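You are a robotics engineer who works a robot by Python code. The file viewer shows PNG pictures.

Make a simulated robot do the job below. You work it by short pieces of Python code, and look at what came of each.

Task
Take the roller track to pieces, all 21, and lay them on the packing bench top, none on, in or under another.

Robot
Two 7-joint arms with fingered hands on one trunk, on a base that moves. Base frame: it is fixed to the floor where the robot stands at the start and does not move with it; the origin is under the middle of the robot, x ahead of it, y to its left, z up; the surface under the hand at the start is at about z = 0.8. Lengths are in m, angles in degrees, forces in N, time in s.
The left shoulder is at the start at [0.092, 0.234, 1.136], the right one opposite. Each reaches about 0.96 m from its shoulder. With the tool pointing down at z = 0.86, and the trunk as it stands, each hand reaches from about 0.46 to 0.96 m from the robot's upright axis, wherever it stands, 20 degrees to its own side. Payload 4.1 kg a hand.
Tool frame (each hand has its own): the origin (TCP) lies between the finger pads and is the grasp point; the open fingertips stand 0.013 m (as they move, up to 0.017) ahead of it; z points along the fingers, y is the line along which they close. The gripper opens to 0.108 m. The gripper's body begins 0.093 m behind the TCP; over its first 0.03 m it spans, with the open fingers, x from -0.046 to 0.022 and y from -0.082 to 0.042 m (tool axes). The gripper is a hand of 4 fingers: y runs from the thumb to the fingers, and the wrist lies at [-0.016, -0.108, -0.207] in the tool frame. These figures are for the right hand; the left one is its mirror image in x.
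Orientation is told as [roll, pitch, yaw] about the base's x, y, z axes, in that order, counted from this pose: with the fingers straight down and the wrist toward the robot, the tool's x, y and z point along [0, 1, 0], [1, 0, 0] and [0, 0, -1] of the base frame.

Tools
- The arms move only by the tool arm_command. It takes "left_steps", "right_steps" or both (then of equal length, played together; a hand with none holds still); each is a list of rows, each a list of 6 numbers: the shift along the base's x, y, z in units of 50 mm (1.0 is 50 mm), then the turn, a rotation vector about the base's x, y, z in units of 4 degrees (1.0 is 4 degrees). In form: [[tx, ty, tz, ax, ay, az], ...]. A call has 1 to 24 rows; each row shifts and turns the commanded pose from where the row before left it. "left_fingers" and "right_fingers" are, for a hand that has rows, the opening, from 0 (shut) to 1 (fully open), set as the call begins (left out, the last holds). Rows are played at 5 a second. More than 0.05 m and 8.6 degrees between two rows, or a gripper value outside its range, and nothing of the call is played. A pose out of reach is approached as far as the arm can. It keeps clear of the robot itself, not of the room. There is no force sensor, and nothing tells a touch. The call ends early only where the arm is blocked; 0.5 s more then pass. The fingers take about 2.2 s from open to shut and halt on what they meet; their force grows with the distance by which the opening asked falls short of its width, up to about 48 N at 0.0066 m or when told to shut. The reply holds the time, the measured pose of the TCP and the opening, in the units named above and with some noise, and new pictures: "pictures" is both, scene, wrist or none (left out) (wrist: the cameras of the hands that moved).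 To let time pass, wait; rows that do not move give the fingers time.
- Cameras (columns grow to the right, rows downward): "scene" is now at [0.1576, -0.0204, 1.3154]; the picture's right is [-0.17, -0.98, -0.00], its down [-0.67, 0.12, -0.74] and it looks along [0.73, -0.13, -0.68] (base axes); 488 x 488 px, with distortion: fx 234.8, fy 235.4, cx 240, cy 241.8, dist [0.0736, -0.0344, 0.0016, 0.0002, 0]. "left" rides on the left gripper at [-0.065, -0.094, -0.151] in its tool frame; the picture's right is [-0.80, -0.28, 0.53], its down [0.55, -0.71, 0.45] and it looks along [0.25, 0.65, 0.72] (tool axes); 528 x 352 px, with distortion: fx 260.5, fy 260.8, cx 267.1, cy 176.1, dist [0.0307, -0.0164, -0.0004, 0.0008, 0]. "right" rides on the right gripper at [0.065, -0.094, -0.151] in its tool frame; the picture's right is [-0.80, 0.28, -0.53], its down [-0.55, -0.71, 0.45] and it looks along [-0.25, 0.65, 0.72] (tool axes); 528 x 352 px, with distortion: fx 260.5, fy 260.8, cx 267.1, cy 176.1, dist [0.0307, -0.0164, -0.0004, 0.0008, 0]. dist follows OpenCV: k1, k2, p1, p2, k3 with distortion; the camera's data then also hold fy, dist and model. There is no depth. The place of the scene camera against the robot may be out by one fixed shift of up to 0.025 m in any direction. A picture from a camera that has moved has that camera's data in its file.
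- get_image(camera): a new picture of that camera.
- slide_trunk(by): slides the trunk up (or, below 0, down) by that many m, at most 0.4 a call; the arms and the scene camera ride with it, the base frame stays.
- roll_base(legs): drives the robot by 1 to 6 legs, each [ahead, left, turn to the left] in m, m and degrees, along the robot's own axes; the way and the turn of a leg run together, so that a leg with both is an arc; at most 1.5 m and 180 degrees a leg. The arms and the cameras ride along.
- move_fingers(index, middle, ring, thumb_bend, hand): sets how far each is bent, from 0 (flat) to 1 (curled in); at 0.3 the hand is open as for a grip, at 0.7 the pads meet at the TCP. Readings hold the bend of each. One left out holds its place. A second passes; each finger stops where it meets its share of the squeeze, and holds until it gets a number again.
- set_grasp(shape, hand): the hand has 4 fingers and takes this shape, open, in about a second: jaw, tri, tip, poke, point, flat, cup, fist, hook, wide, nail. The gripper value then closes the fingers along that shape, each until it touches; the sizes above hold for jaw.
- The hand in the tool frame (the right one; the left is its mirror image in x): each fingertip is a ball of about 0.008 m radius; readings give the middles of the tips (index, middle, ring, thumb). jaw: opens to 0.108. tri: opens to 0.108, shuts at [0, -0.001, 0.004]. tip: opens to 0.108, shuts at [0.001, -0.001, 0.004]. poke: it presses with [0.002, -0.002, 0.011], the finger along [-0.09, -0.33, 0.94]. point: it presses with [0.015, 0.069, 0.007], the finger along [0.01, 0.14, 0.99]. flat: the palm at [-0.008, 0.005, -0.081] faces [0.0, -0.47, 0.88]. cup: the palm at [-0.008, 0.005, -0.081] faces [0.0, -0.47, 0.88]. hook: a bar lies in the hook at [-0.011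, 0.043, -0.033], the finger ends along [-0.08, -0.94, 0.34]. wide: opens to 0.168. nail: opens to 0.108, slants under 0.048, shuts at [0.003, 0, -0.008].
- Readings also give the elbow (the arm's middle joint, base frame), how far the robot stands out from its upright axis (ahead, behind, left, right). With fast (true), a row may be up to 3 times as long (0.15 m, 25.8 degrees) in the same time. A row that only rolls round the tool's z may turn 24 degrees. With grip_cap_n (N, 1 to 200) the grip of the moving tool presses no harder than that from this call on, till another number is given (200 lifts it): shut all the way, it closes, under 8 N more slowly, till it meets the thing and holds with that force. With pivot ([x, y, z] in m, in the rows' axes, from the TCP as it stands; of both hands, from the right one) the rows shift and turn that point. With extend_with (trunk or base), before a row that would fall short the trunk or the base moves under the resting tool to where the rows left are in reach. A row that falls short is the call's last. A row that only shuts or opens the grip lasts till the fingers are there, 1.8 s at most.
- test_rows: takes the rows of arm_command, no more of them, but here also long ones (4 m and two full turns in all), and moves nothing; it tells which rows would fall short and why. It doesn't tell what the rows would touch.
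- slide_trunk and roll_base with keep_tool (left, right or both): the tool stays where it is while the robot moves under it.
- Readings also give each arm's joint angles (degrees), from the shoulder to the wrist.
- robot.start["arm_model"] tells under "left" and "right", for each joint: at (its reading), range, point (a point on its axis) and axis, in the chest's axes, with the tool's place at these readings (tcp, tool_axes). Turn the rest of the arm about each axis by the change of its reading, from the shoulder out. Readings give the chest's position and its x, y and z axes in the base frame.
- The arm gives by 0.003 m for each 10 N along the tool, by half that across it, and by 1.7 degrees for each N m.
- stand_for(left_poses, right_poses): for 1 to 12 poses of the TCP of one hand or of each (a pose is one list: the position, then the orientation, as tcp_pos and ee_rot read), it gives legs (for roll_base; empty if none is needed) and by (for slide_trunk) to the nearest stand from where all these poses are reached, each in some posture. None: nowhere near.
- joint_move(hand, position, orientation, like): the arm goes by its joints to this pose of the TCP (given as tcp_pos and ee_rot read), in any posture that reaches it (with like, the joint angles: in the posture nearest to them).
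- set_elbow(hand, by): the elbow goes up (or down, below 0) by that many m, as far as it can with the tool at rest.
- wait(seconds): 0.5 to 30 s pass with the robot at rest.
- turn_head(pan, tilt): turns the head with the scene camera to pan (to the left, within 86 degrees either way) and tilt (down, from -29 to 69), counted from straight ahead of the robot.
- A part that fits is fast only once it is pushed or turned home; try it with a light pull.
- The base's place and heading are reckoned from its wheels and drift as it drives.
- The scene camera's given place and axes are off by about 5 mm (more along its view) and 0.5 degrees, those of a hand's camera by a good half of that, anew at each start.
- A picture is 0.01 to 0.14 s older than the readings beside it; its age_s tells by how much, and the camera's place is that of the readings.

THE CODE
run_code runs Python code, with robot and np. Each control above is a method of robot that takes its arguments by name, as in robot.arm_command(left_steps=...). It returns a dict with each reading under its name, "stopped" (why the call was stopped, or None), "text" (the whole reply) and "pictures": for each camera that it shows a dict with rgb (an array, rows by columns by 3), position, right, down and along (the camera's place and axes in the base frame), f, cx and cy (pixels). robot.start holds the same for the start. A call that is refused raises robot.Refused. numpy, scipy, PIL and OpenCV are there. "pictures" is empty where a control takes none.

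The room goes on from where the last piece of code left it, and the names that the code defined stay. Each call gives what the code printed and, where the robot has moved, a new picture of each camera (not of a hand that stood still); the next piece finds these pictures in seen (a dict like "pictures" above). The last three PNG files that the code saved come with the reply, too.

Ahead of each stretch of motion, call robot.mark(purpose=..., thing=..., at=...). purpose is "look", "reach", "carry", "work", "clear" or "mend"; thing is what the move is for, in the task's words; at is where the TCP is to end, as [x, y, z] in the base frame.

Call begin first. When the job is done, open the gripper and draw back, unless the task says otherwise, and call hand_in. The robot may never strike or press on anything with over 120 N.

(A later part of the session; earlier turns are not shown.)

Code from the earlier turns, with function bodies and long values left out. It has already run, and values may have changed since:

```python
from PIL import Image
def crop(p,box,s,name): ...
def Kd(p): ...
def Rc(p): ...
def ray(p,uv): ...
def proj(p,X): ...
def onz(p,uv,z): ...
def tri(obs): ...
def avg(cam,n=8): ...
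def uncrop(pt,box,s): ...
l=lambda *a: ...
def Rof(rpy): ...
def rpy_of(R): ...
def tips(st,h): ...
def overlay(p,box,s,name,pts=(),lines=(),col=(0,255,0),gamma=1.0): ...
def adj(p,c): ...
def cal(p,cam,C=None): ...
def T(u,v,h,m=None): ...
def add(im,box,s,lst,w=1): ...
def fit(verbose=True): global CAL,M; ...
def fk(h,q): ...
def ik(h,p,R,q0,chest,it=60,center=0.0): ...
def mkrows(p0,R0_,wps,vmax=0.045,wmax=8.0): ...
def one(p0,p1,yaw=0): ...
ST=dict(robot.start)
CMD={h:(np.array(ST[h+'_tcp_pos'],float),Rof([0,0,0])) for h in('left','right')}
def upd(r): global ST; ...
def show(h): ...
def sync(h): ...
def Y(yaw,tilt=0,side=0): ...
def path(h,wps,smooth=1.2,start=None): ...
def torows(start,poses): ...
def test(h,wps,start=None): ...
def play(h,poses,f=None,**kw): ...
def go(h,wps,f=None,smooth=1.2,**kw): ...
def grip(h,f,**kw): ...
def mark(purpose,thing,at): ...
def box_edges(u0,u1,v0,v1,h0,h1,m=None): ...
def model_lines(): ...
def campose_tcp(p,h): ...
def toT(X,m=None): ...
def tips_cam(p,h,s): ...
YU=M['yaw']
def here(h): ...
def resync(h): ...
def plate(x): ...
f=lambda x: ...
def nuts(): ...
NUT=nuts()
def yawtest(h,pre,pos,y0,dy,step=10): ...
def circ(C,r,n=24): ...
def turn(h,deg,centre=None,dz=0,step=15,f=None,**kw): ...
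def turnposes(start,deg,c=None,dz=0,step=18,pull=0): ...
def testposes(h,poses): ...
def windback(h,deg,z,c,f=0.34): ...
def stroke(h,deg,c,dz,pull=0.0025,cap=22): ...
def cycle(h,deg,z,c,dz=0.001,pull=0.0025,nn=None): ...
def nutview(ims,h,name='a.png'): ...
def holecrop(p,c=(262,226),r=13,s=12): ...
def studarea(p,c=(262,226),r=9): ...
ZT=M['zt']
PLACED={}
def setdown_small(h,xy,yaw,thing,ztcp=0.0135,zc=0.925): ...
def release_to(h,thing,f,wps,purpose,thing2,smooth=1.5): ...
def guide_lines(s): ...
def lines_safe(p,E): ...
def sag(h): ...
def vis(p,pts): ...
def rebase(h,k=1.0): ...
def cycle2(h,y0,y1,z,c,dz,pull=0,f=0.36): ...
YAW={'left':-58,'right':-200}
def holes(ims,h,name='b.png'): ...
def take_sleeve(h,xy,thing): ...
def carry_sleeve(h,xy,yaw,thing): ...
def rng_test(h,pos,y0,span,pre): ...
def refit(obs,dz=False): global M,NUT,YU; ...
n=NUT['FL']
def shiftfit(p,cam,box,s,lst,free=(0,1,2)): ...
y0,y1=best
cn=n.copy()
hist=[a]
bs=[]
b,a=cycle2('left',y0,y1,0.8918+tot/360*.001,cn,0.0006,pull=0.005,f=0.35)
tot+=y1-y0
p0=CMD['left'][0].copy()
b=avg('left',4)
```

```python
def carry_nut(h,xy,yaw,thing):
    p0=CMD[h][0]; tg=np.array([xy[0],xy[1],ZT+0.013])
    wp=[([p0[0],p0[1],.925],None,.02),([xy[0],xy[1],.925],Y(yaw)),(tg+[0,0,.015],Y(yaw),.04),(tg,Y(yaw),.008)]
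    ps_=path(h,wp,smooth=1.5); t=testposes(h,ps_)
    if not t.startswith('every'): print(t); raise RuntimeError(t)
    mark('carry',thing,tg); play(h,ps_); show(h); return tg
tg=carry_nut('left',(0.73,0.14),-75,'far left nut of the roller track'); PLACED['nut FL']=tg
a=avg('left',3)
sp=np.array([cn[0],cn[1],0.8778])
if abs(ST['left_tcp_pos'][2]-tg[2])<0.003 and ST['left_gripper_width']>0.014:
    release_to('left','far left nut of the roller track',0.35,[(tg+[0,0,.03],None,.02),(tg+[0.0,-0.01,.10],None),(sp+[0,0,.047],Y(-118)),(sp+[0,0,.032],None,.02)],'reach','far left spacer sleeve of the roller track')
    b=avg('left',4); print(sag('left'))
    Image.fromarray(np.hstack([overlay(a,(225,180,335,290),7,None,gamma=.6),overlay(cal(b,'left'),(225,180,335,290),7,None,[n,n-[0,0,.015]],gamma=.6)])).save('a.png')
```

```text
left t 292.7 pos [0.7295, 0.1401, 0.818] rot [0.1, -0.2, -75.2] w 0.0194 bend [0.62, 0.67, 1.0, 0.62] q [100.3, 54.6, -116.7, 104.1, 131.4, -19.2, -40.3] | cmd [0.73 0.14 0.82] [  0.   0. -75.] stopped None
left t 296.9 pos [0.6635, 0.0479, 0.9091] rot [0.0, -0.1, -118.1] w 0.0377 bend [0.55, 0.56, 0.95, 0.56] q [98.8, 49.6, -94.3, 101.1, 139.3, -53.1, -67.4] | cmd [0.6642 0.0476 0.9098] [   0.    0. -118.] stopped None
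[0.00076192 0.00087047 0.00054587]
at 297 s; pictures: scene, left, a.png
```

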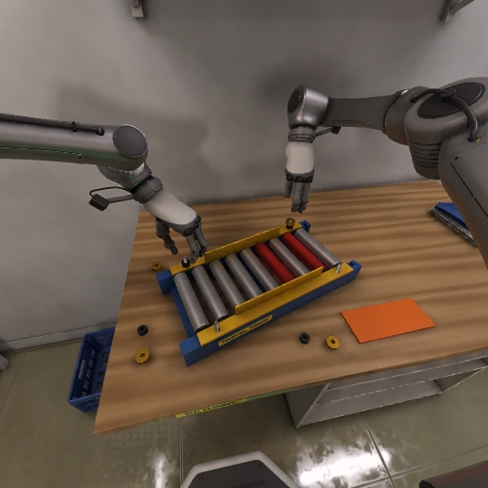

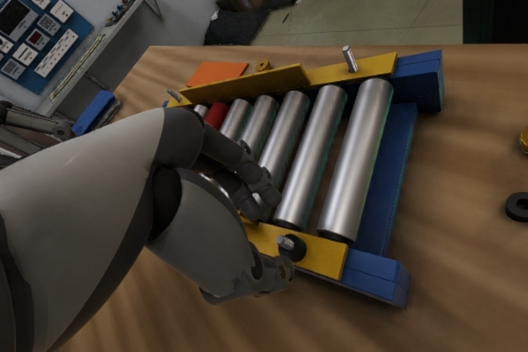

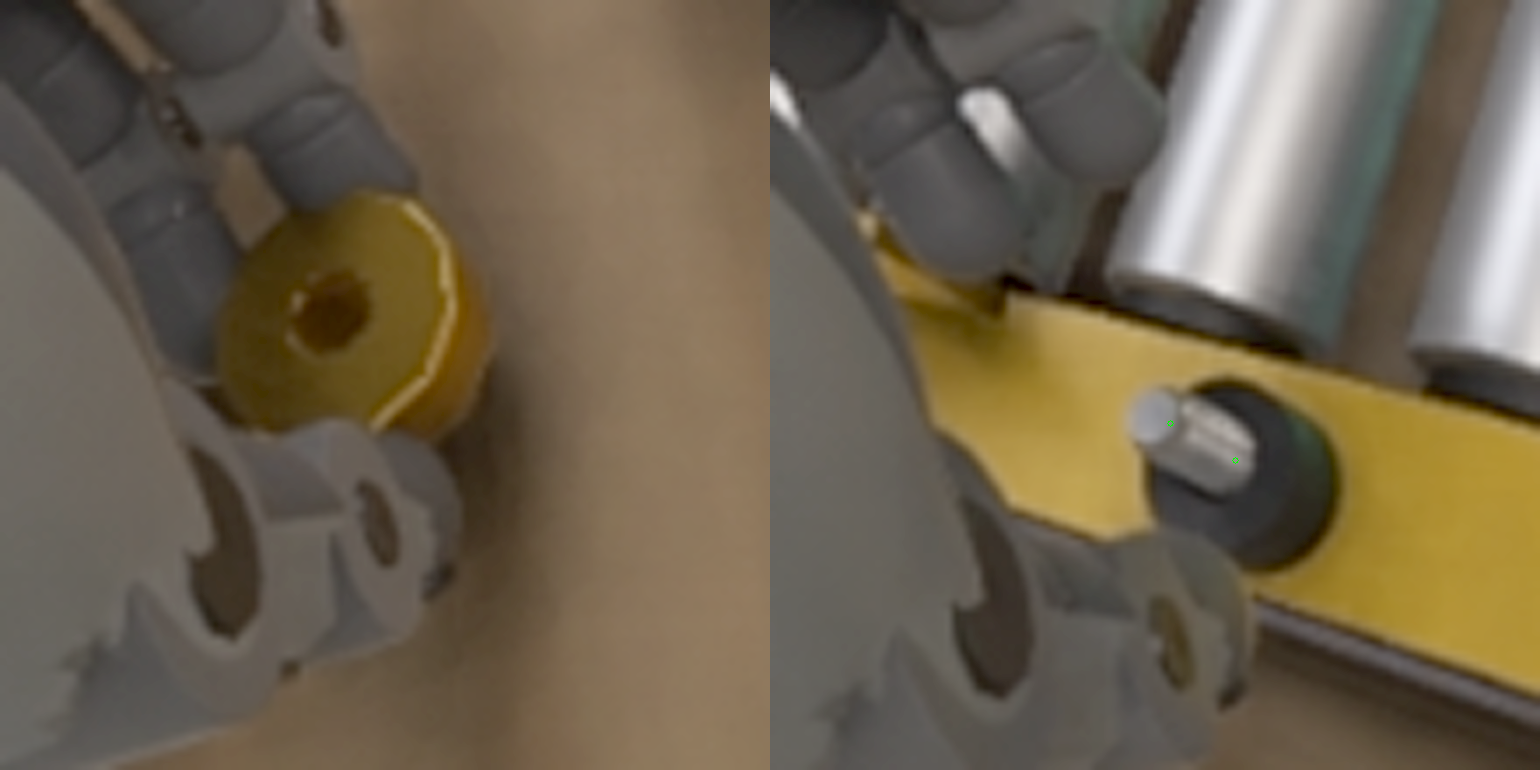

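```python
def take_sleeve(h,xy,thing,z=0.8772):
    d=sag(h); g=np.array([xy[0],xy[1],z])+d*.6
    mark('reach',thing,g)
    go(h,[(g,None,.012)],f=0.31); show(h)
    e=np.array([xy[0],xy[1],z])-np.array(ST[h+'_tcp_pos']); print('err',e.round(4))
    if np.abs(e).max()>0.0035: raise RuntimeError('off')
    grip(h,0,grip_cap_n=10); show(h); print(ST[h+'_fingertips'])
    if not 0.006<ST[h+'_gripper_width']<0.018: raise RuntimeError('grip')
    return avg(h,3)
a=take_sleeve('left',cn,'far left spacer sleeve of the roller track')
tg=carry_sleeve('left',(0.783,0.14),-95,'far left spacer sleeve of the roller track'); PLACED['sleeve FL']=tg
b=avg('left',3); nutview([a,b],'left')
n=NUT['FR']
for y0,y1 in((-290,15),(-285,10),(-280,10),(-275,10)):
    ys=list(np.linspace(y0,y1,6))+list(np.linspace(y1,y0,6)[1:])+list(np.linspace(y0,y1,6)[1:])+list(np.linspace(y1,y0,6)[1:])
    t=test('right',[(n+[0,0,.03],Y(y0))]+[(n,Y(y)) for y in ys]); print(y0,y1,t[:130])
```

```text
left t 298.2 pos [0.6632, 0.0462, 0.8782] rot [0.0, -0.2, -118.2] w 0.032 bend [0.6, 0.59, 0.95, 0.59] q [96.7, 48.2, -95.7, 100.3, 138.4, -51.1, -69.1] | cmd [0.6646 0.0481 0.8775] [   0.    0. -118.] stopped None
err [ 0.001   0.0014 -0.001 ]
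left t 299.3 pos [0.6636, 0.0445, 0.878] rot [0.3, -0.4, -118.2] w 0.0159 bend [0.69, 0.67, 0.95, 0.6] q [96.7, 48.2, -95.7, 100.5, 138.2, -50.7, -69.0] | cmd [0.6646 0.0481 0.8775] [   0.    0. -118.] stopped None
[[-0.0094, 0.0089, 0.0033], [0.0103, 0.0119, 0.0029], [0.0268, -0.0077, -0.0604], [0.0008, -0.0226, 0.0026]]
left t 302.6 pos [0.7829, 0.1379, 0.821] rot [0.1, -0.2, -95.3] w 0.0128 bend [0.69, 0.7, 1.0, 0.61] q [87.2, 48.3, -95.6, 79.4, 137.6, -49.8, -68.8] | cmd [0.783  0.14   0.8218] [  0.   0. -95.] stopped None
-290 15 every row is in reach
-285 10 every row is in reach
-280 10 every row is in reach
-275 10 every row is in reach
at 303 s; pictures: scene, left, a.png
```

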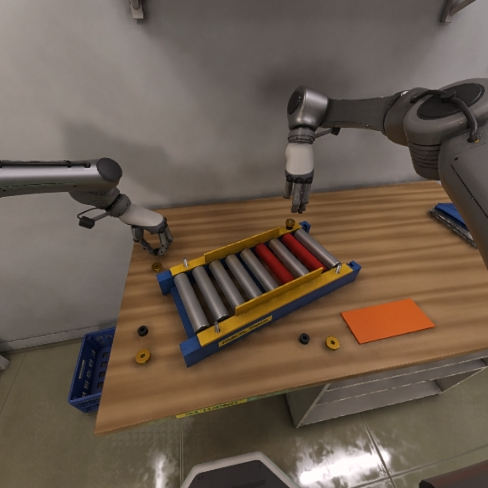

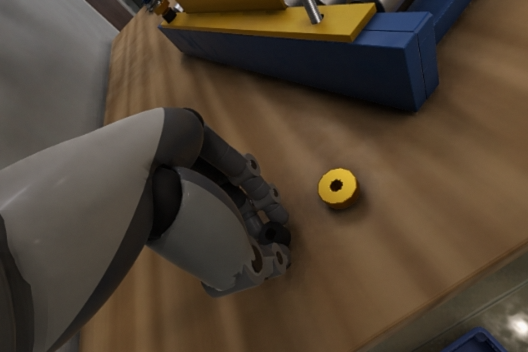

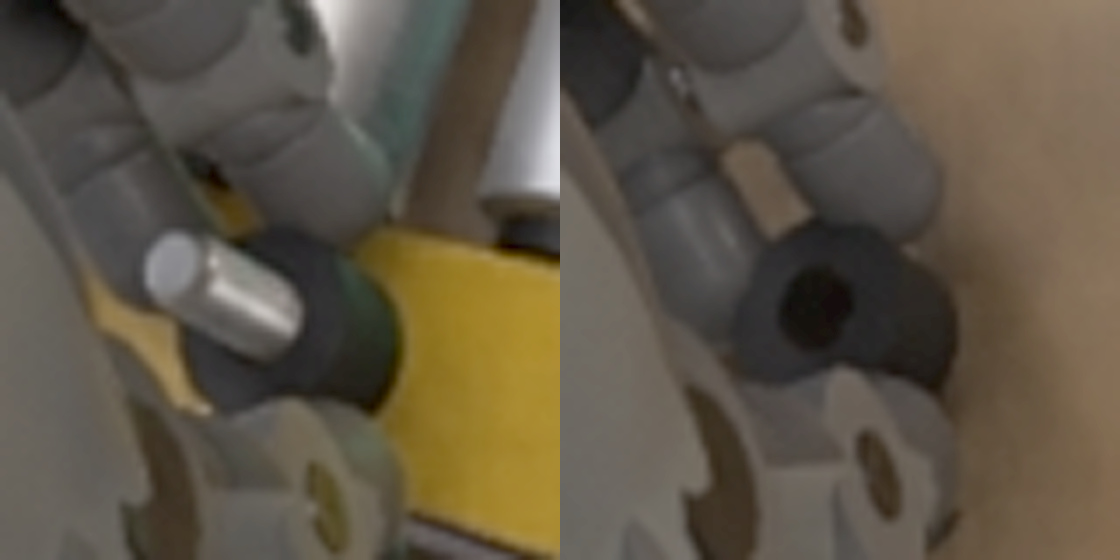

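```python
YV=YU+90
gN=T(0,-M['vf'],0.08); gF=T(0,M['vf'],0.08); print(gN,gF)
for mid in ([0.78,0.13,0.95],[0.72,0.10,0.96],[0.66,0.08,0.97]):
    wp=[(tg+[0,0,.06],Y(-95)),(mid,Y(-40)),([0.62,0.06,0.98],Y(YV))]
    print(mid,test('left',wp)[:150])
    # hide the right arm's part: only the left-hand places
    print('   ',test('left',wp+[([0.62,0.0,0.95],Y(YV)),([0.93,-0.03,0.93],Y(0)),([0.93,-0.03,0.84],Y(0))])[:150])
print(test('right',[([0.7,-0.26,0.97],Y(-100)),(gN+[0,0,.06],Y(YV)),(gN,Y(YV))]))
print(test('right',[([0.7,-0.26,0.97],Y(-100)),(gN+[0,0,.06],Y(YV-180)),(gN,Y(YV-180))]))
```

```text
[ 0.54351645 -0.16255696  0.88698718] [ 0.70446167 -0.10861641  0.88698718]
[0.78, 0.13, 0.95] every row is in reach
    every row is in reach
[0.72, 0.1, 0.96] every row is in reach
    every row is in reach
[0.66, 0.08, 0.97] every row is in reach
    every row is in reach
every row is in reach
every row is in reach
at 303 s; pictures: scene
```

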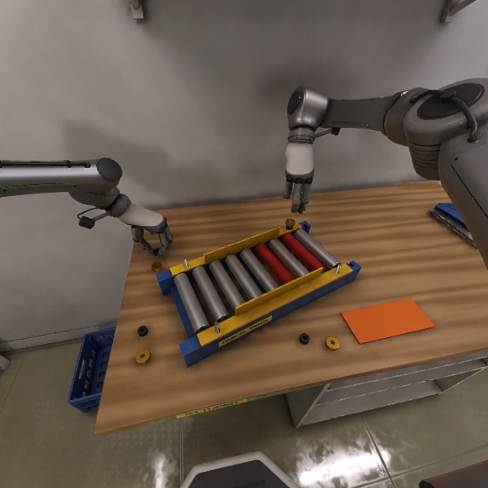

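```python
release_to('left','far left spacer sleeve of the roller track',0.36,[(tg+[0,0,.03],None,.02),(tg+[0,0,.09],Y(-90)),([0.72,0.12,0.96],Y(-40)),([0.66,0.11,0.98],Y(YV))],'reach','yellow side guides of the roller track')
y0,y1=-286,10
mark('reach','far right nut of the roller track',n+[0,0,.018])
go('right',[(n+[0,0,.03],Y(y0),.02),(n+[0,0,.018],Y(y0),.01)],f=0.37); show('right'); print(sag('right'),ST['right_fingertips'])
b=avg('right',5)
overlay(cal(b,'right'),(195,170,315,290),8,'a.png',[n,n+[0,0,.004]],gamma=.6);
```

```text
left t 308.9 pos [0.6607, 0.1075, 0.9778] rot [0.2, -0.1, 18.1] w 0.0394 bend [0.56, 0.56, 0.95, 0.54] q [90.5, 55.0, -81.0, 136.3, 61.5, -97.2, 118.3] | cmd [0.66 0.11 0.98] [ 0.   0.  18.5] stopped None
right t 312.4 pos [0.7671, -0.2586, 0.9115] rot [0.3, 0.1, 74.3] w 0.0379 bend [0.55, 0.55, 0.95, 0.56] q [90.5, 67.6, -109.3, 78.8, -28.5, 47.8, 103.4] | cmd [ 0.7664 -0.2576  0.91  ] [ 0.  0. 74.] stopped None
[-0.000646   -0.00023214 -0.00053369] [[0.0092, 0.027, 0.0032], [-0.0093, 0.0277, 0.0049], [-0.0264, -0.0083, -0.06], [-0.0025, -0.0276, 0.0032]]
at 312 s; pictures: scene, right, left, a.png
```

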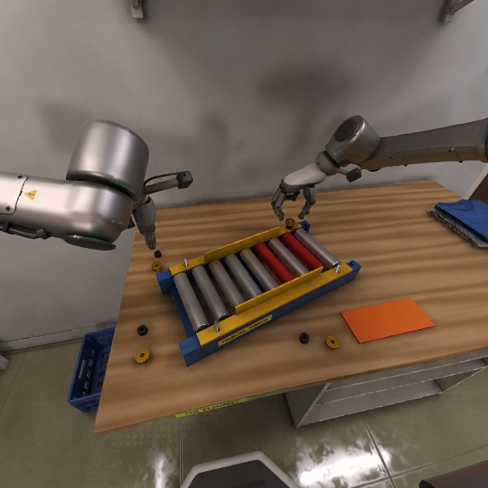

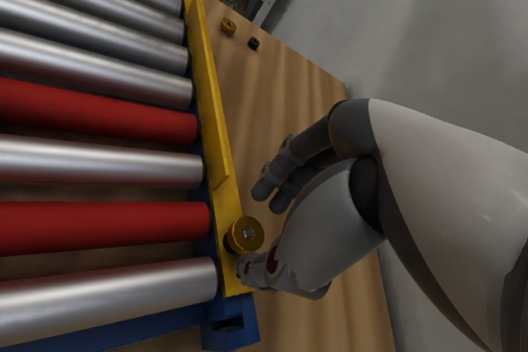

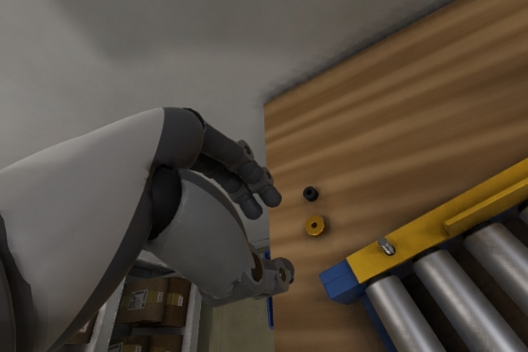

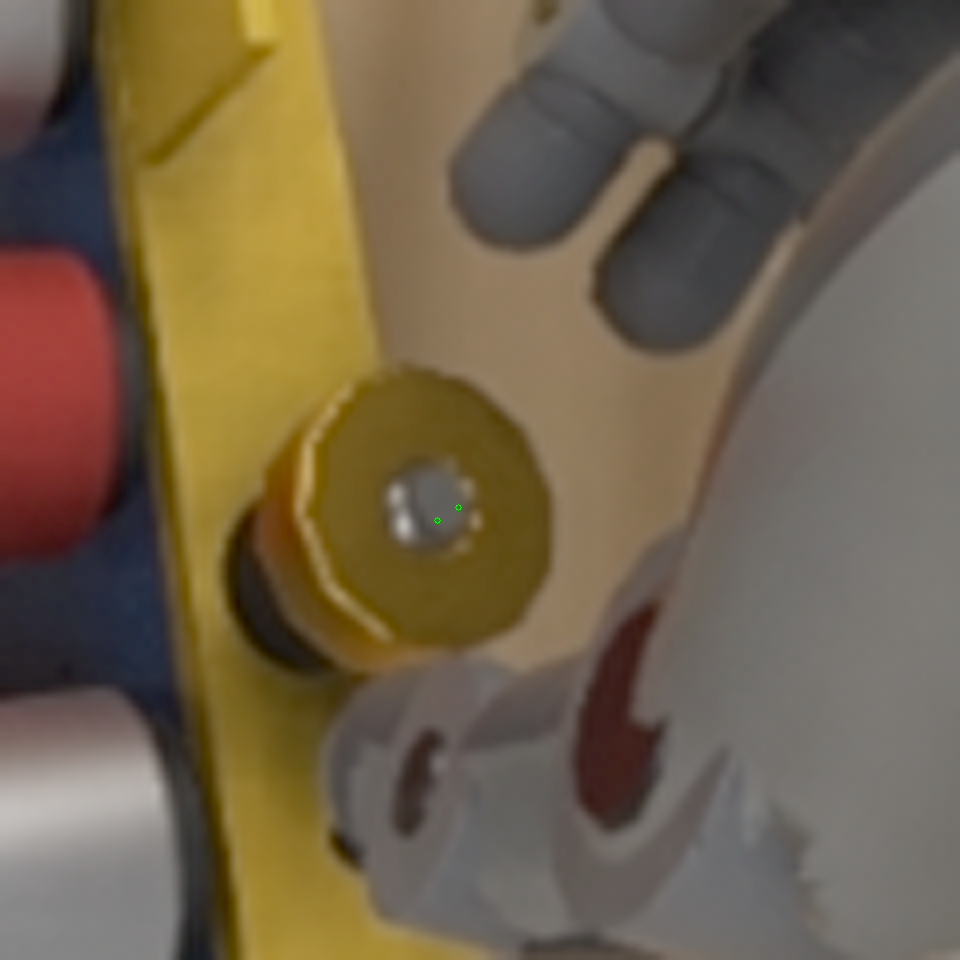

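```python
X=onz(cal(b,'right'),uncrop((441,498),(195,170),8),n[2]); print(X-n, campose_tcp(b,'right')[0])
rel=X-campose_tcp(b,'right')[0]; hand=CMD['right'][0]-sag('right')
cn=0.5*n+0.5*(hand+rel); print(cn-n)
print(rebase('right',0.8))
g=np.array([cn[0],cn[1],0.8910])
mark('reach','far right nut of the roller track',g)
go('right',[(g,None,.008)],f=0.37); show('right'); d=sag('right'); print(d)
if np.abs(d).max()>0.003: raise RuntimeError('off')
mark('work','far right nut of the roller track',g)
stroke('right',y1-y0,None,0.0008+0.001,pull=0); show('right'); print(ST['right_fingertips'],sag('right'))
YAW['right']=y1; tot=y1-y0; a=avg('right',4); hist=[a]
if not 0.015<ST['right_gripper_width']<0.023: raise RuntimeError('grip')
b,a=cycle2('right',y0,y1,0.8912+tot/360*.001,cn,0.0018,f=0.35); tot+=y1-y0
nutview([b,a],'right'); holes(hist,'right')
overlay(cal(avg('scene',3),'scene'),(145,205,375,375),5,'c.png',[],model_lines(),gamma=.7);
```

```text
[0.00019619 0.00217408 0.        ] [ 0.76706675 -0.25603626  0.90958024]
[0.0001064  0.00044611 0.00047994]
[-0.6 -0.2 -0.5]
right t 313.6 pos [0.7696, -0.2579, 0.8919] rot [0.3, 0.0, 74.3] w 0.0379 bend [0.55, 0.55, 0.95, 0.56] q [88.5, 66.8, -109.0, 78.3, -28.4, 46.5, 102.2] | cmd [ 0.7665 -0.2571  0.891 ] [ 0.  0. 74.] stopped None
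[-2.20856222e-03 -5.24825490e-05 -2.07350825e-04]
right t 318.7 pos [0.7673, -0.26, 0.8931] rot [-0.2, 0.1, 10.2] w 0.0178 bend [0.63, 0.67, 1.0, 0.61] q [105.9, 67.1, -119.9, 96.1, -98.4, 30.4, -131.0] | cmd [ 0.7665 -0.2571  0.8928] [ 0.  0. 10.] stopped None
[[0.0087, 0.017, 0.0041], [-0.0103, 0.0131, 0.0026], [-0.0273, -0.004, -0.0706], [-0.0009, -0.019, 0.0033]] [-0.00117782  0.0026095  -0.00011938]
 back: sag [-1.3 -1.3  0.6] w 0.0385 | end: sag [-0.6 -0.8  0.7] w 0.0186 z 0.8934 q [105.9, 67.1, -119.8, 96.1, -98.1, 30.2, -131.7]
at 329 s; pictures: scene, right, a.png, b.png, c.png
```

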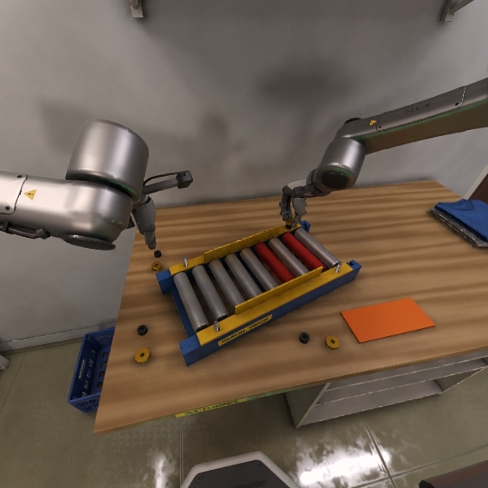

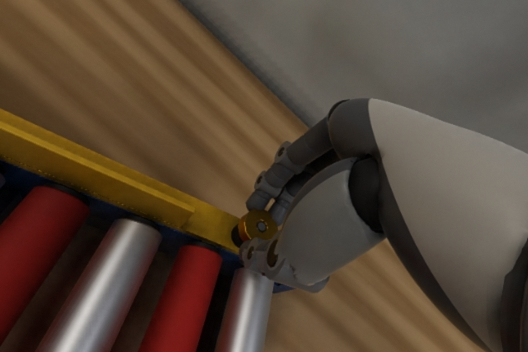

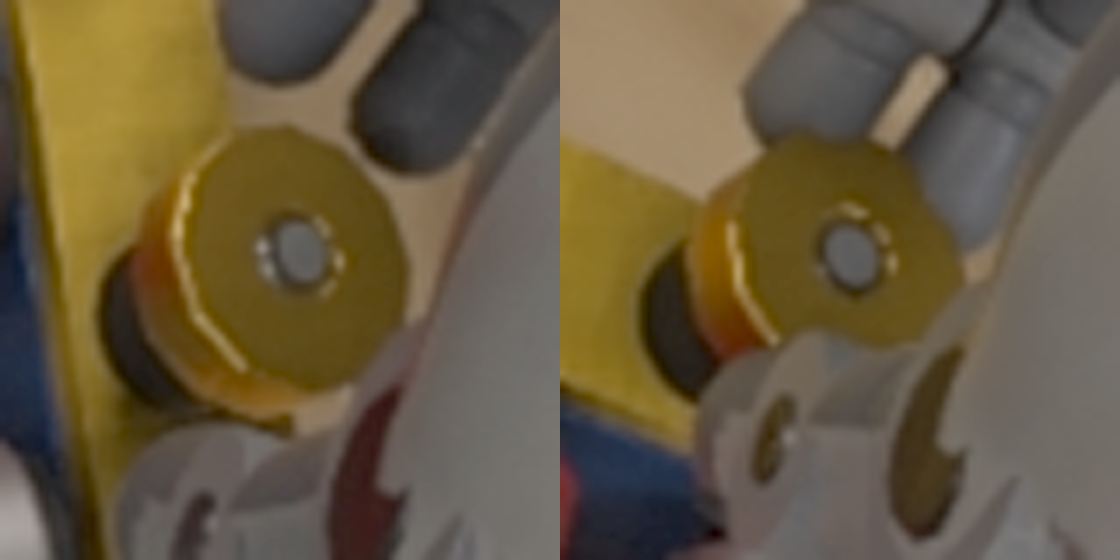

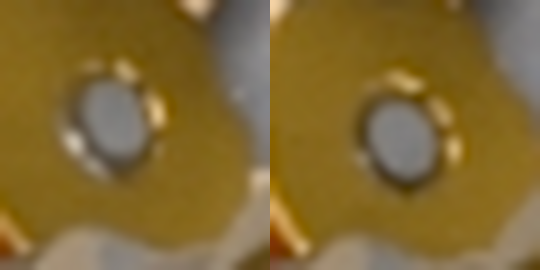

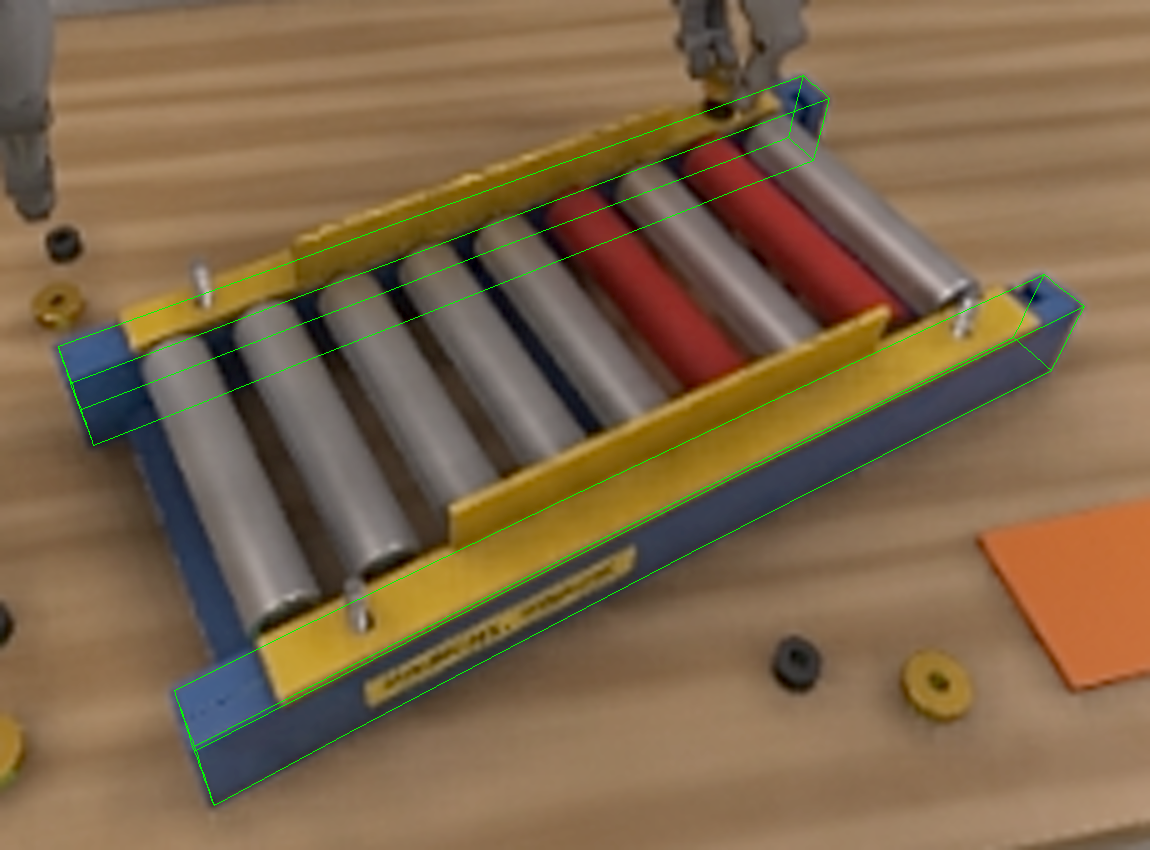

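```python
for i in range(3):
    b,a=cycle2('right',y0,y1,0.8910+tot/360*.001,cn,0.0012,pull=0.004 if i==2 else 0,f=0.35); tot+=y1-y0
print(tot,ST['right_fingertips'])
nutview([b,a],'right'); holes(hist,'right')
```

```text
back: sag [-0.  -0.5 -0.6] w 0.0397 | end: sag [-1.2  1.6 -1.9] w 0.0174 z 0.8958 q [106.1, 67.3, -119.9, 96.1, -97.6, 30.2, -132.0]
 back: sag [-1.  -0.9  0.5] w 0.0366 | end: sag [-0.7  0.1 -1. ] w 0.0191 z 0.8958 q [105.9, 67.3, -119.5, 96.3, -98.6, 30.6, -131.0]
 back: sag [-1.3  0.1 -0.2] w 0.0382 | end: sag [-1.   0.6 -0.2] w 0.019 z 0.8999 q [106.4, 67.5, -119.7, 96.4, -97.7, 30.8, -131.9]
1480 [[0.0086, 0.0155, 0.0044], [-0.01, 0.0156, 0.0031], [-0.0265, -0.0052, -0.071], [-0.0012, -0.0192, 0.0029]]
at 358 s; pictures: scene, right, a.png, b.png
```

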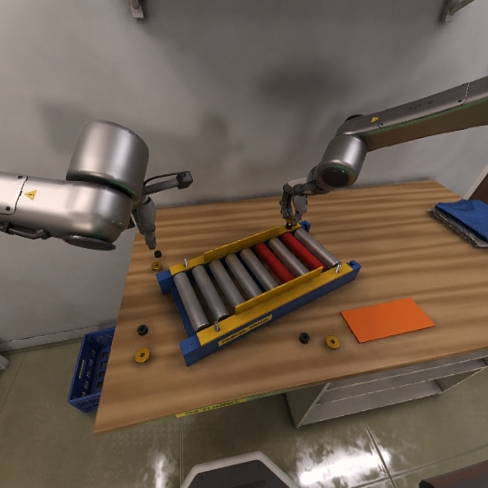

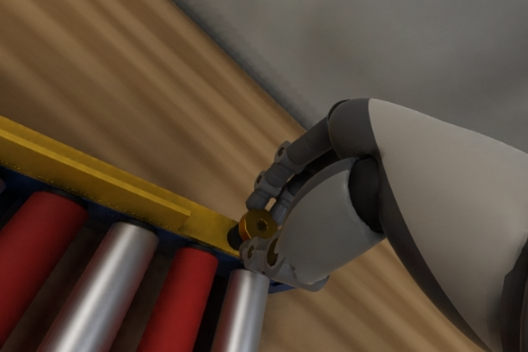

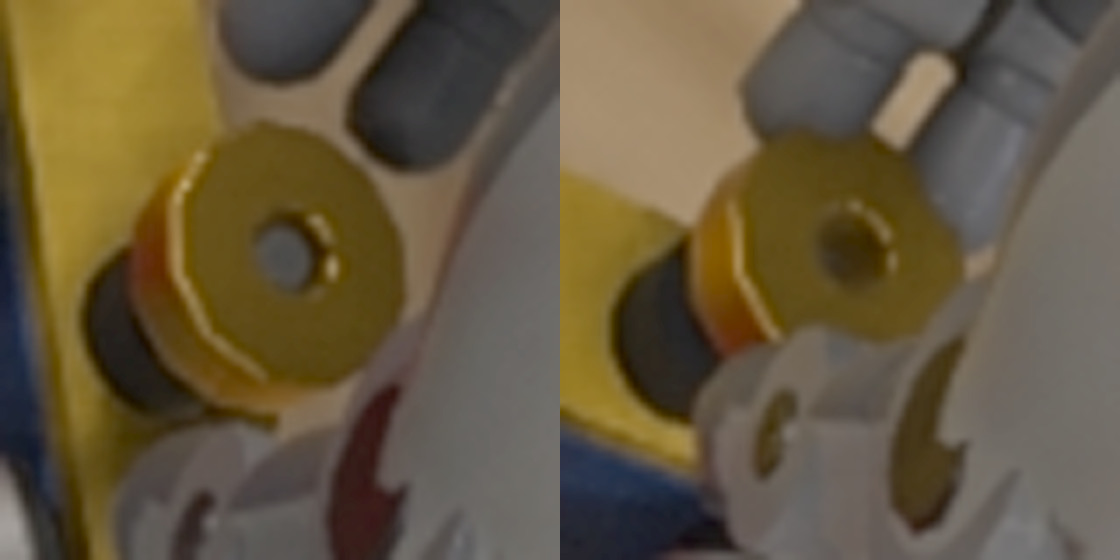

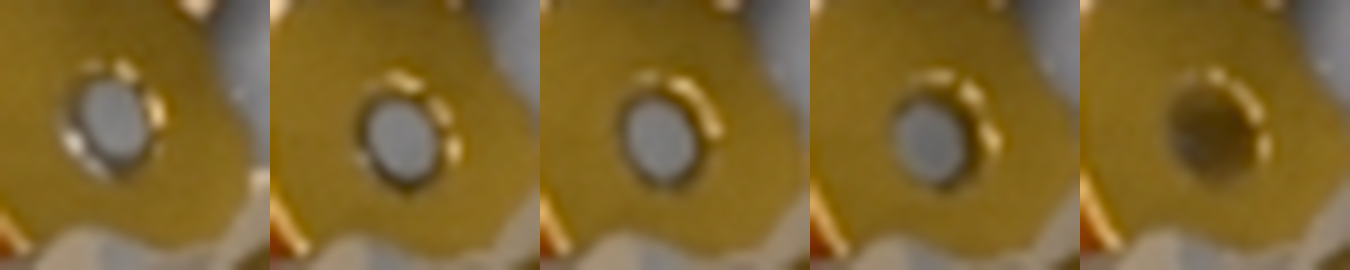

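```python
tg=setdown_small('right',(0.89,-0.31),-5,'far right nut of the roller track',ztcp=0.0125); PLACED['nut FR']=tg
a=avg('right',3)
sp=np.array([cn[0],cn[1],0.8778])
if abs(ST['right_tcp_pos'][2]-tg[2])<0.0035 and ST['right_gripper_width']>0.014:
    release_to('right','far right nut of the roller track',0.35,[(tg+[0,0,.03],None,.02),(tg+[-0.01,0,.10],None),(sp+[0,0,.047],Y(0)),(sp+[0,0,.032],None,.02)],'reach','far right spacer sleeve of the roller track')
    b=avg('right',4); print(sag('right'))
    Image.fromarray(np.hstack([overlay(a,(200,180,310,290),7,None,gamma=.6),overlay(cal(b,'right'),(200,180,310,290),7,None,[n,n-[0,0,.015]],gamma=.6)])).save('a.png')
```

```text
right t 361.1 pos [0.8912, -0.31, 0.8227] rot [-0.1, 0.0, -4.5] w 0.0189 bend [0.64, 0.65, 1.0, 0.61] q [92.6, 53.5, -117.7, 64.3, -85.7, 28.9, -138.2] | cmd [ 0.89   -0.31    0.8195] [ 0.  0. -5.] stopped None
right t 364.9 pos [0.7659, -0.2579, 0.9113] rot [-0.1, 0.1, 0.4] w 0.0384 bend [0.56, 0.56, 0.95, 0.55] q [111.6, 64.9, -123.3, 97.9, -102.4, 36.0, -115.2] | cmd [ 0.7665 -0.2571  0.9098] [0. 0. 0.] stopped None
[-0.00071474  0.0003183  -0.00083982]
at 365 s; pictures: scene, right, a.png
```

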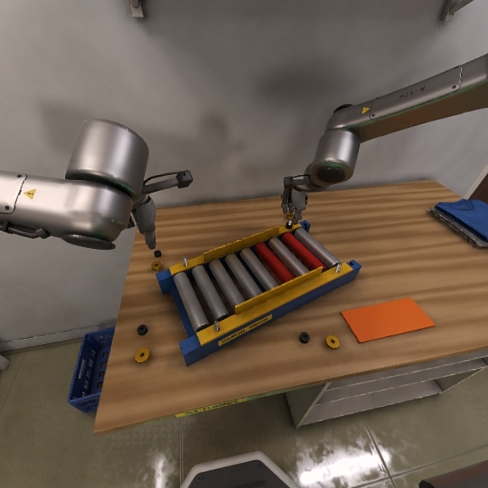

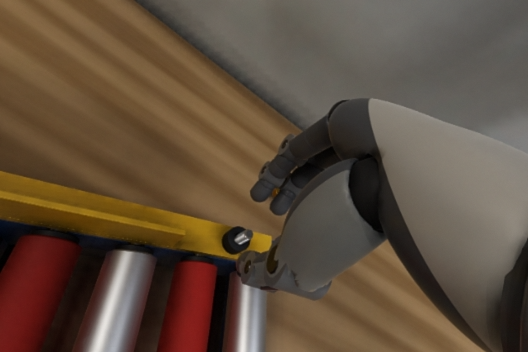

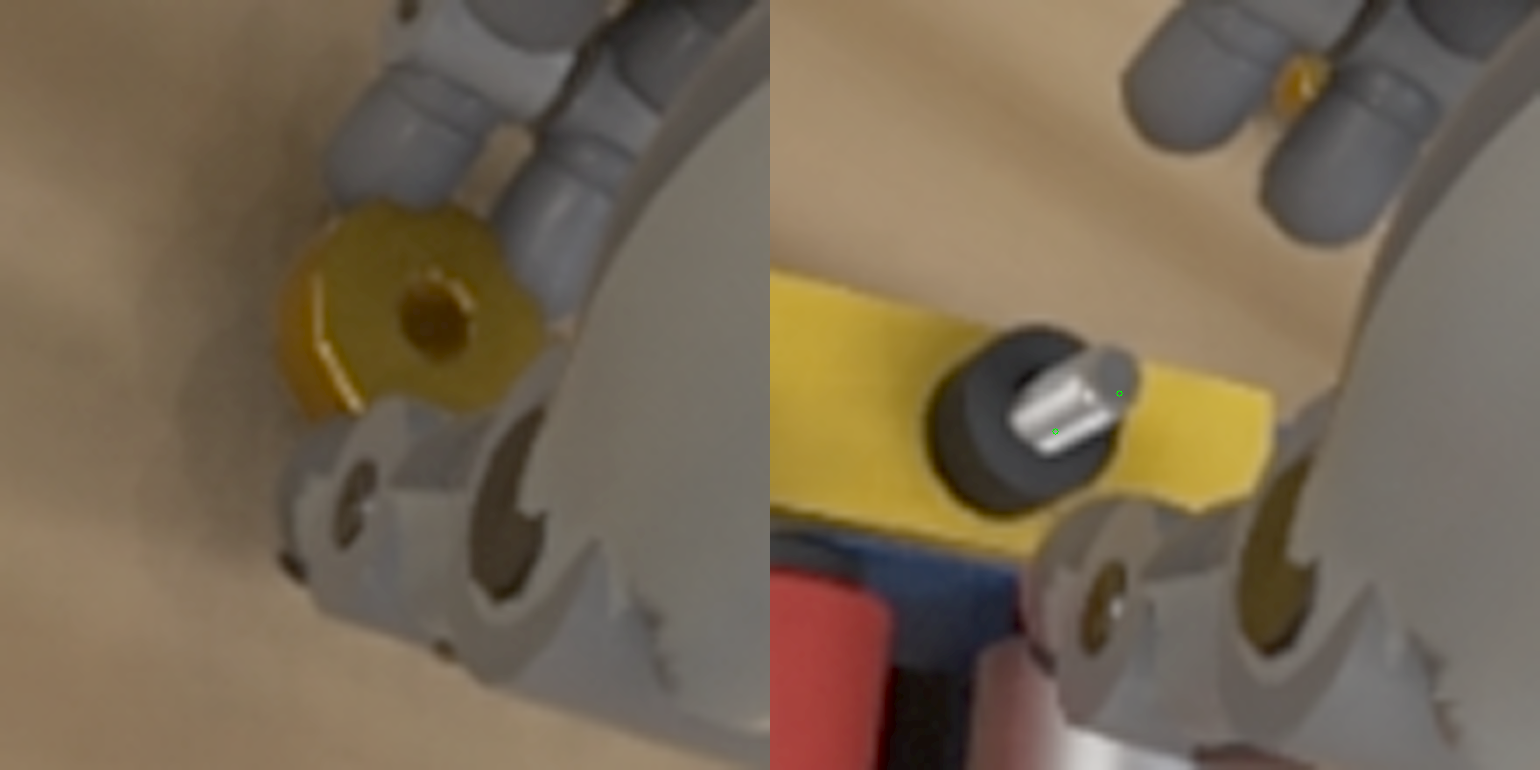

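```python
a=take_sleeve('right',cn+[0.0005,0.0005,0],'far right spacer sleeve of the roller track',z=0.8770)
ZT0=ZT; ZT=ZT0-0.0012
tg=carry_sleeve('right',(0.885,-0.375),-10,'far right spacer sleeve of the roller track'); PLACED['sleeve FR']=tg
ZT=ZT0
b=avg('right',3); nutview([a,b],'right')
```

```text
right t 366.1 pos [0.7663, -0.257, 0.8789] rot [-0.1, 0.1, 0.4] w 0.0329 bend [0.58, 0.57, 0.95, 0.57] q [108.2, 63.0, -122.9, 97.6, -107.6, 34.8, -110.2] | cmd [ 0.7666 -0.2564  0.8765] [0. 0. 0.] stopped None
err [ 0.0007  0.0004 -0.0019]
right t 367.8 pos [0.766, -0.2574, 0.8785] rot [-0.1, 0.2, 0.4] w 0.0134 bend [0.67, 0.66, 0.98, 0.65] q [108.2, 63.0, -122.9, 97.6, -107.5, 34.8, -110.3] | cmd [ 0.7666 -0.2564  0.8765] [0. 0. 0.] stopped None
[[0.0101, 0.0106, 0.004], [-0.009, 0.0138, 0.0031], [-0.0273, -0.0068, -0.0645], [-0.0004, -0.0151, 0.0029]]
right t 371.3 pos [0.8854, -0.3751, 0.8214] rot [0.4, 0.2, -9.4] w 0.0133 bend [0.67, 0.66, 1.0, 0.65] q [90.5, 58.3, -117.9, 62.9, -82.5, 28.3, -141.8] | cmd [ 0.885  -0.375   0.8206] [  0.   0. -10.] stopped None
at 371 s; pictures: scene, right, a.png
```

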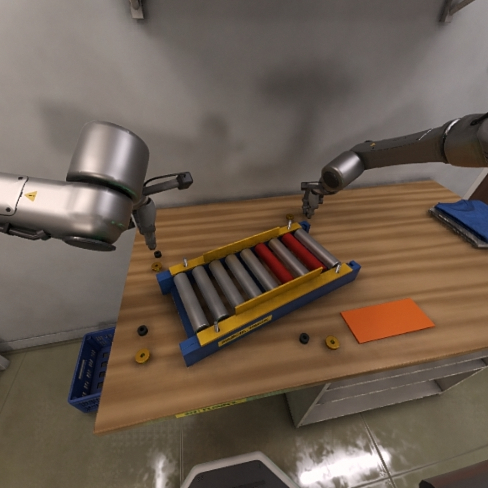

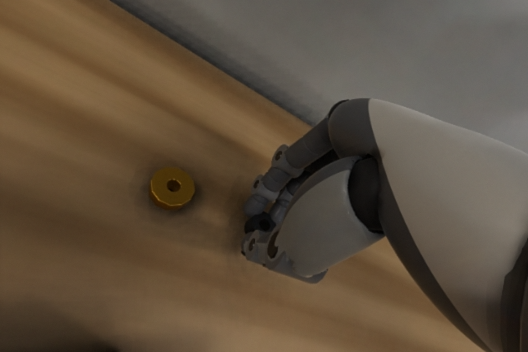

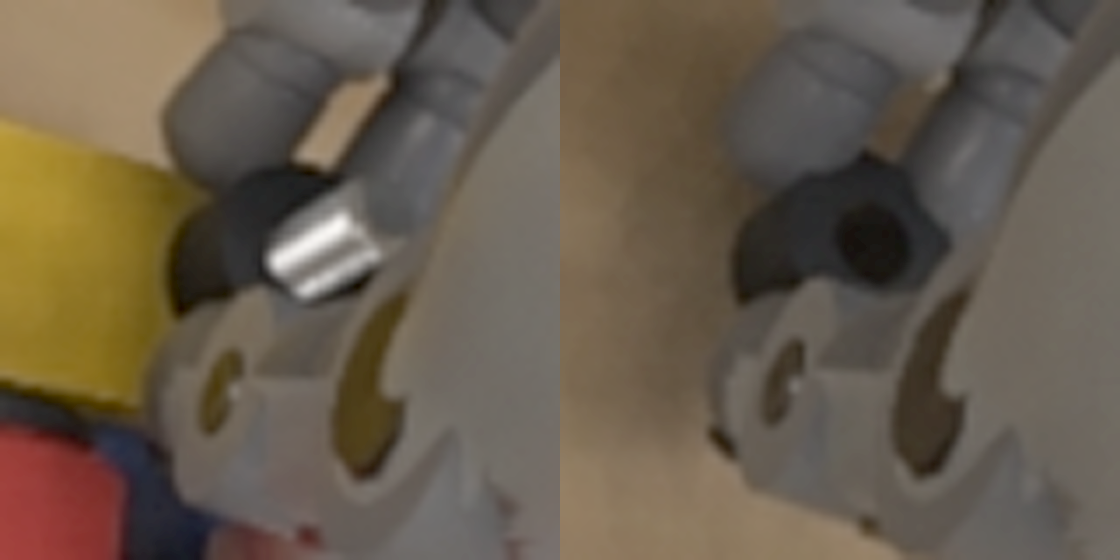

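```python
release_to('right','far right spacer sleeve of the roller track',0.40,[(tg+[0,0,.03],None,.02),(tg+[-0.01,-0.01,.10],Y(-15)),([0.73,-0.46,0.98],Y(YU))],'reach','rollers of the roller track')
YV=YU+90
gN=T(0,-M['vf'],0.08); gF=T(0,M['vf'],0.08)
pN=np.array([0.93,-0.03,0.8363])
print(test('left',[(gN+[0,0,.06],Y(YV)),(gN,Y(YV)),(gN+[0,0,.06],Y(YV)),(pN+[0,0,.11],Y(0)),(pN,Y(0))]))
```

```text
right t 375.7 pos [0.7329, -0.4598, 0.9821] rot [0.1, 0.0, -71.1] w 0.0436 bend [0.54, 0.54, 0.95, 0.54] q [115.2, 74.5, -123.1, 89.2, -98.3, 77.5, -76.0] | cmd [ 0.73 -0.46  0.98] [  0.    0.  -71.5] stopped None
every row is in reach
at 376 s; pictures: scene, right
```

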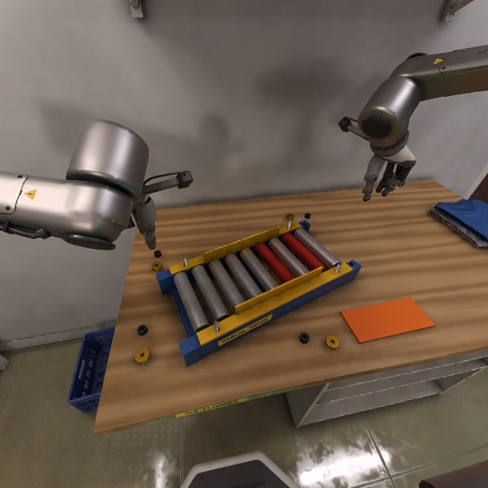

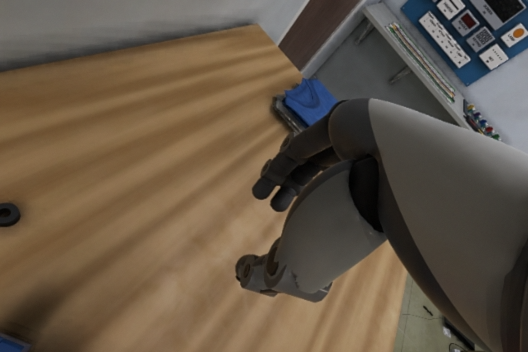

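```python
mark('reach','near yellow side guide of the roller track',gN+[0,0,.03])
ps_=path('left',[(gN+[0.01,0.02,.065],Y(YV)),(gN+[0,0,.03],Y(YV),.02)],1.5); print(testposes('left',ps_))
play('left',ps_,f=0.30); show('left'); print(sag('left'),ST['left_fingertips'])
b=avg('left',5)
overlay(cal(b,'left'),(200,0,528,352),4,'a.png',vis(b,list(NUT.values())+[gN]),lines_safe(b,guide_lines(-1)+guide_lines(1)),gamma=.7);
```

```text
every row is in reach
left t 378.7 pos [0.5439, -0.1636, 0.9149] rot [0.1, 0.0, 18.1] w 0.0339 bend [0.58, 0.58, 0.95, 0.57] q [107.8, 10.6, -89.7, 119.1, 74.1, -97.5, 148.9] | cmd [ 0.5435 -0.1626  0.917 ] [ 0.   0.  18.5] stopped None
[-0.00088099  0.00108741  0.00196641] [[-0.009, 0.0224, 0.0034], [0.0101, 0.0241, 0.0039], [0.0262, -0.0078, -0.0598], [0.0018, -0.0253, 0.0028]]
at 379 s; pictures: scene, left, a.png
```

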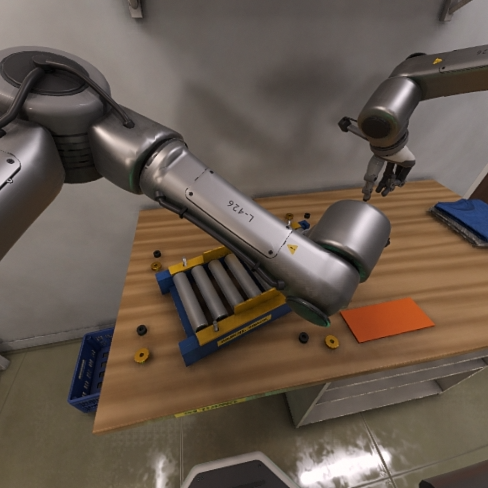

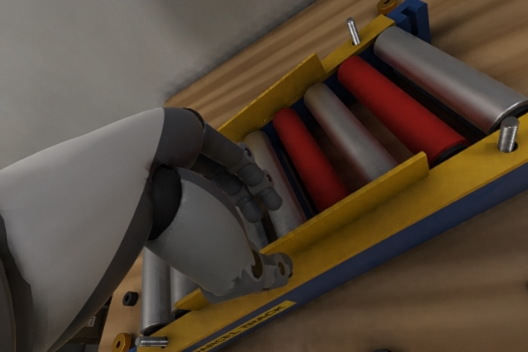

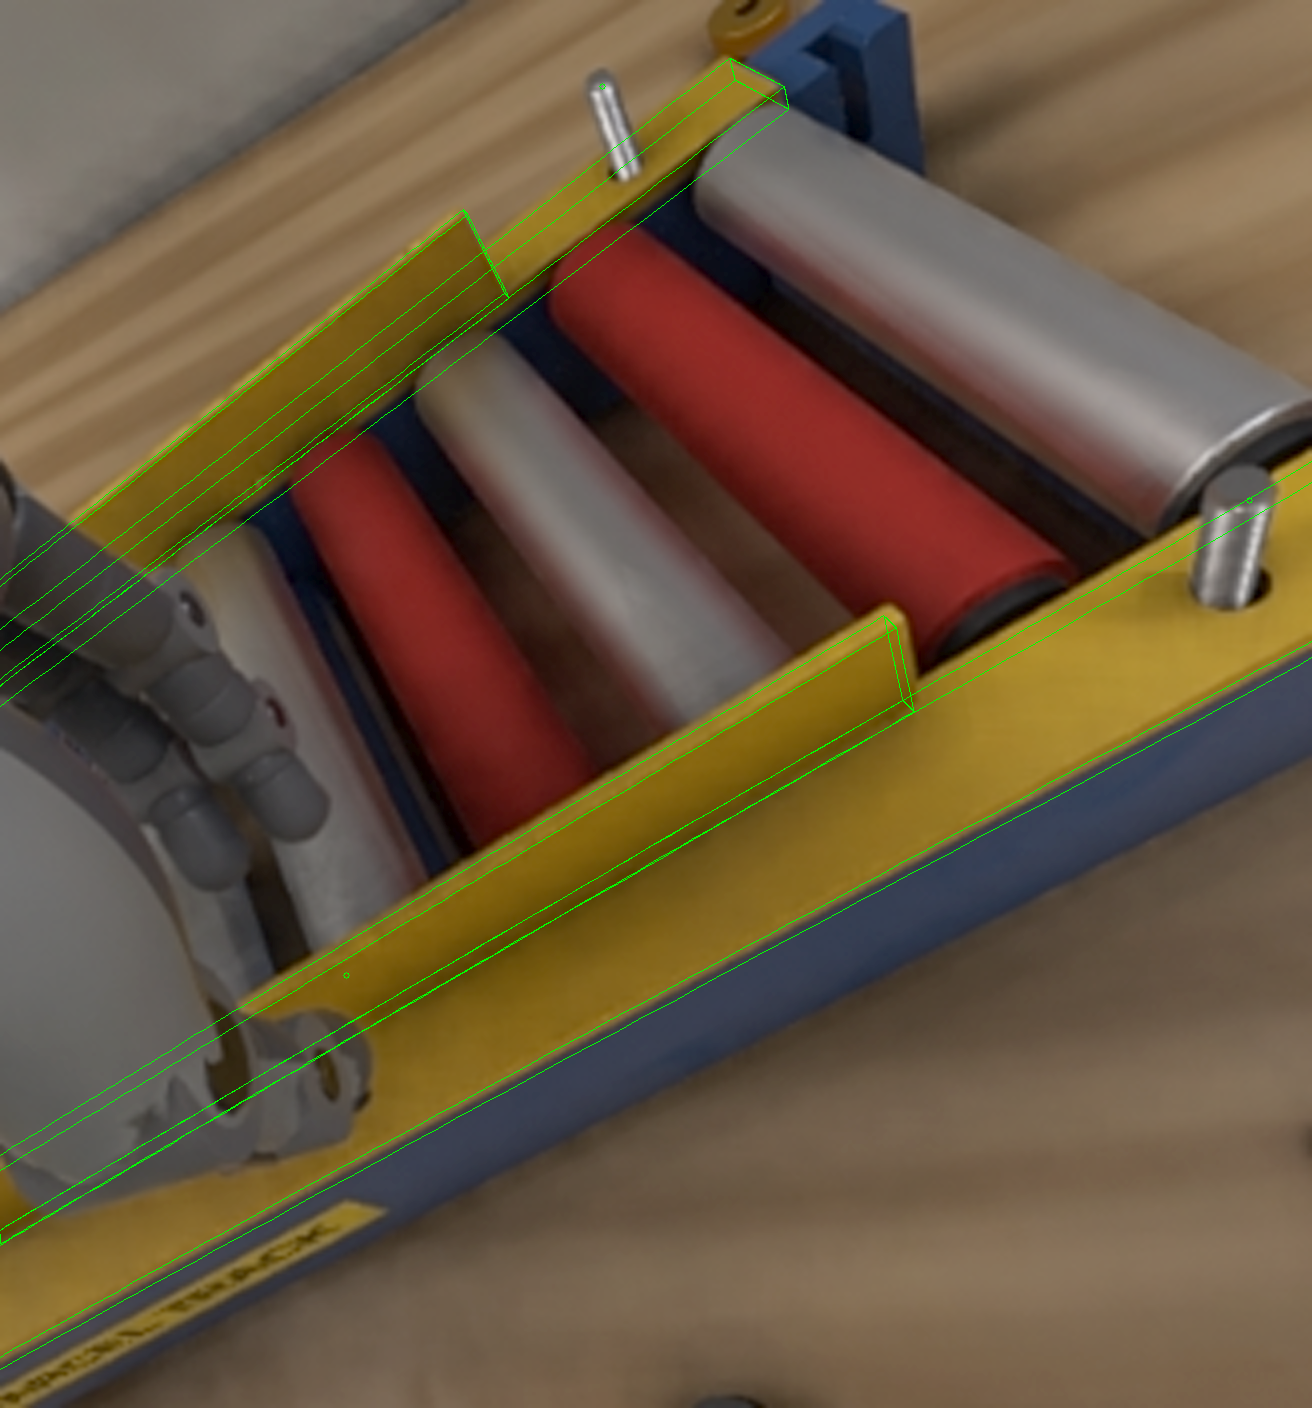

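```python
print(rebase('left',0.7))
g=gN+[0.0008,0.0003,0]
mark('reach','near yellow side guide of the roller track',g)
go('left',[(g,Y(YV+0.3),.014)]); show('left')
grip('left',0,grip_cap_n=25); show('left'); print(ST['left_fingertips'])
mark('carry','near yellow side guide of the roller track',g+[0,0,.04])
go('left',[(g+[0,0,.04],None,.008)]); show('left'); print(ST['left_fingertips'])
a=avg('left',4)
def lifted(E,d): return [(A+d,B+d) for A,B in E]
overlay(cal(a,'left'),(100,0,528,352),3,'a.png',vis(a,list(NUT.values())),lines_safe(a,lifted(guide_lines(-1),np.array([0,0,.04]))),gamma=.7);
```

```text
[-0.9  1.1  2. ]
left t 379.8 pos [0.5443, -0.1617, 0.8856] rot [0.2, 0.1, 18.7] w 0.0339 bend [0.58, 0.58, 0.95, 0.57] q [105.5, 9.1, -92.5, 118.3, 71.5, -96.8, 150.4] | cmd [ 0.5443 -0.1623  0.887 ] [ 0.   0.  18.8] stopped None
left t 381.9 pos [0.5453, -0.1618, 0.8859] rot [0.1, 0.1, 18.6] w 0.0 bend [0.7, 0.71, 0.97, 0.7] q [105.6, 9.1, -92.5, 118.4, 71.4, -96.8, 150.4] | cmd [ 0.5443 -0.1623  0.887 ] [ 0.   0.  18.8] stopped None
[[-0.0089, 0.0045, 0.0056], [0.0088, 0.0048, 0.0038], [0.0271, -0.0077, -0.0617], [-0.0013, -0.0087, 0.0026]]
left t 383.8 pos [0.5447, -0.1605, 0.9245] rot [0.2, 0.1, 18.6] w 0.0 bend [0.7, 0.71, 1.0, 0.69] q [108.1, 11.2, -88.4, 119.2, 75.2, -98.5, 148.5] | cmd [ 0.5443 -0.1623  0.927 ] [ 0.   0.  18.8] stopped None
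[[-0.0118, 0.0029, 0.0038], [0.009, 0.0043, 0.004], [0.027, -0.0044, -0.0716], [-0.0015, -0.0115, 0.0028]]
at 384 s; pictures: scene, left, a.png
```

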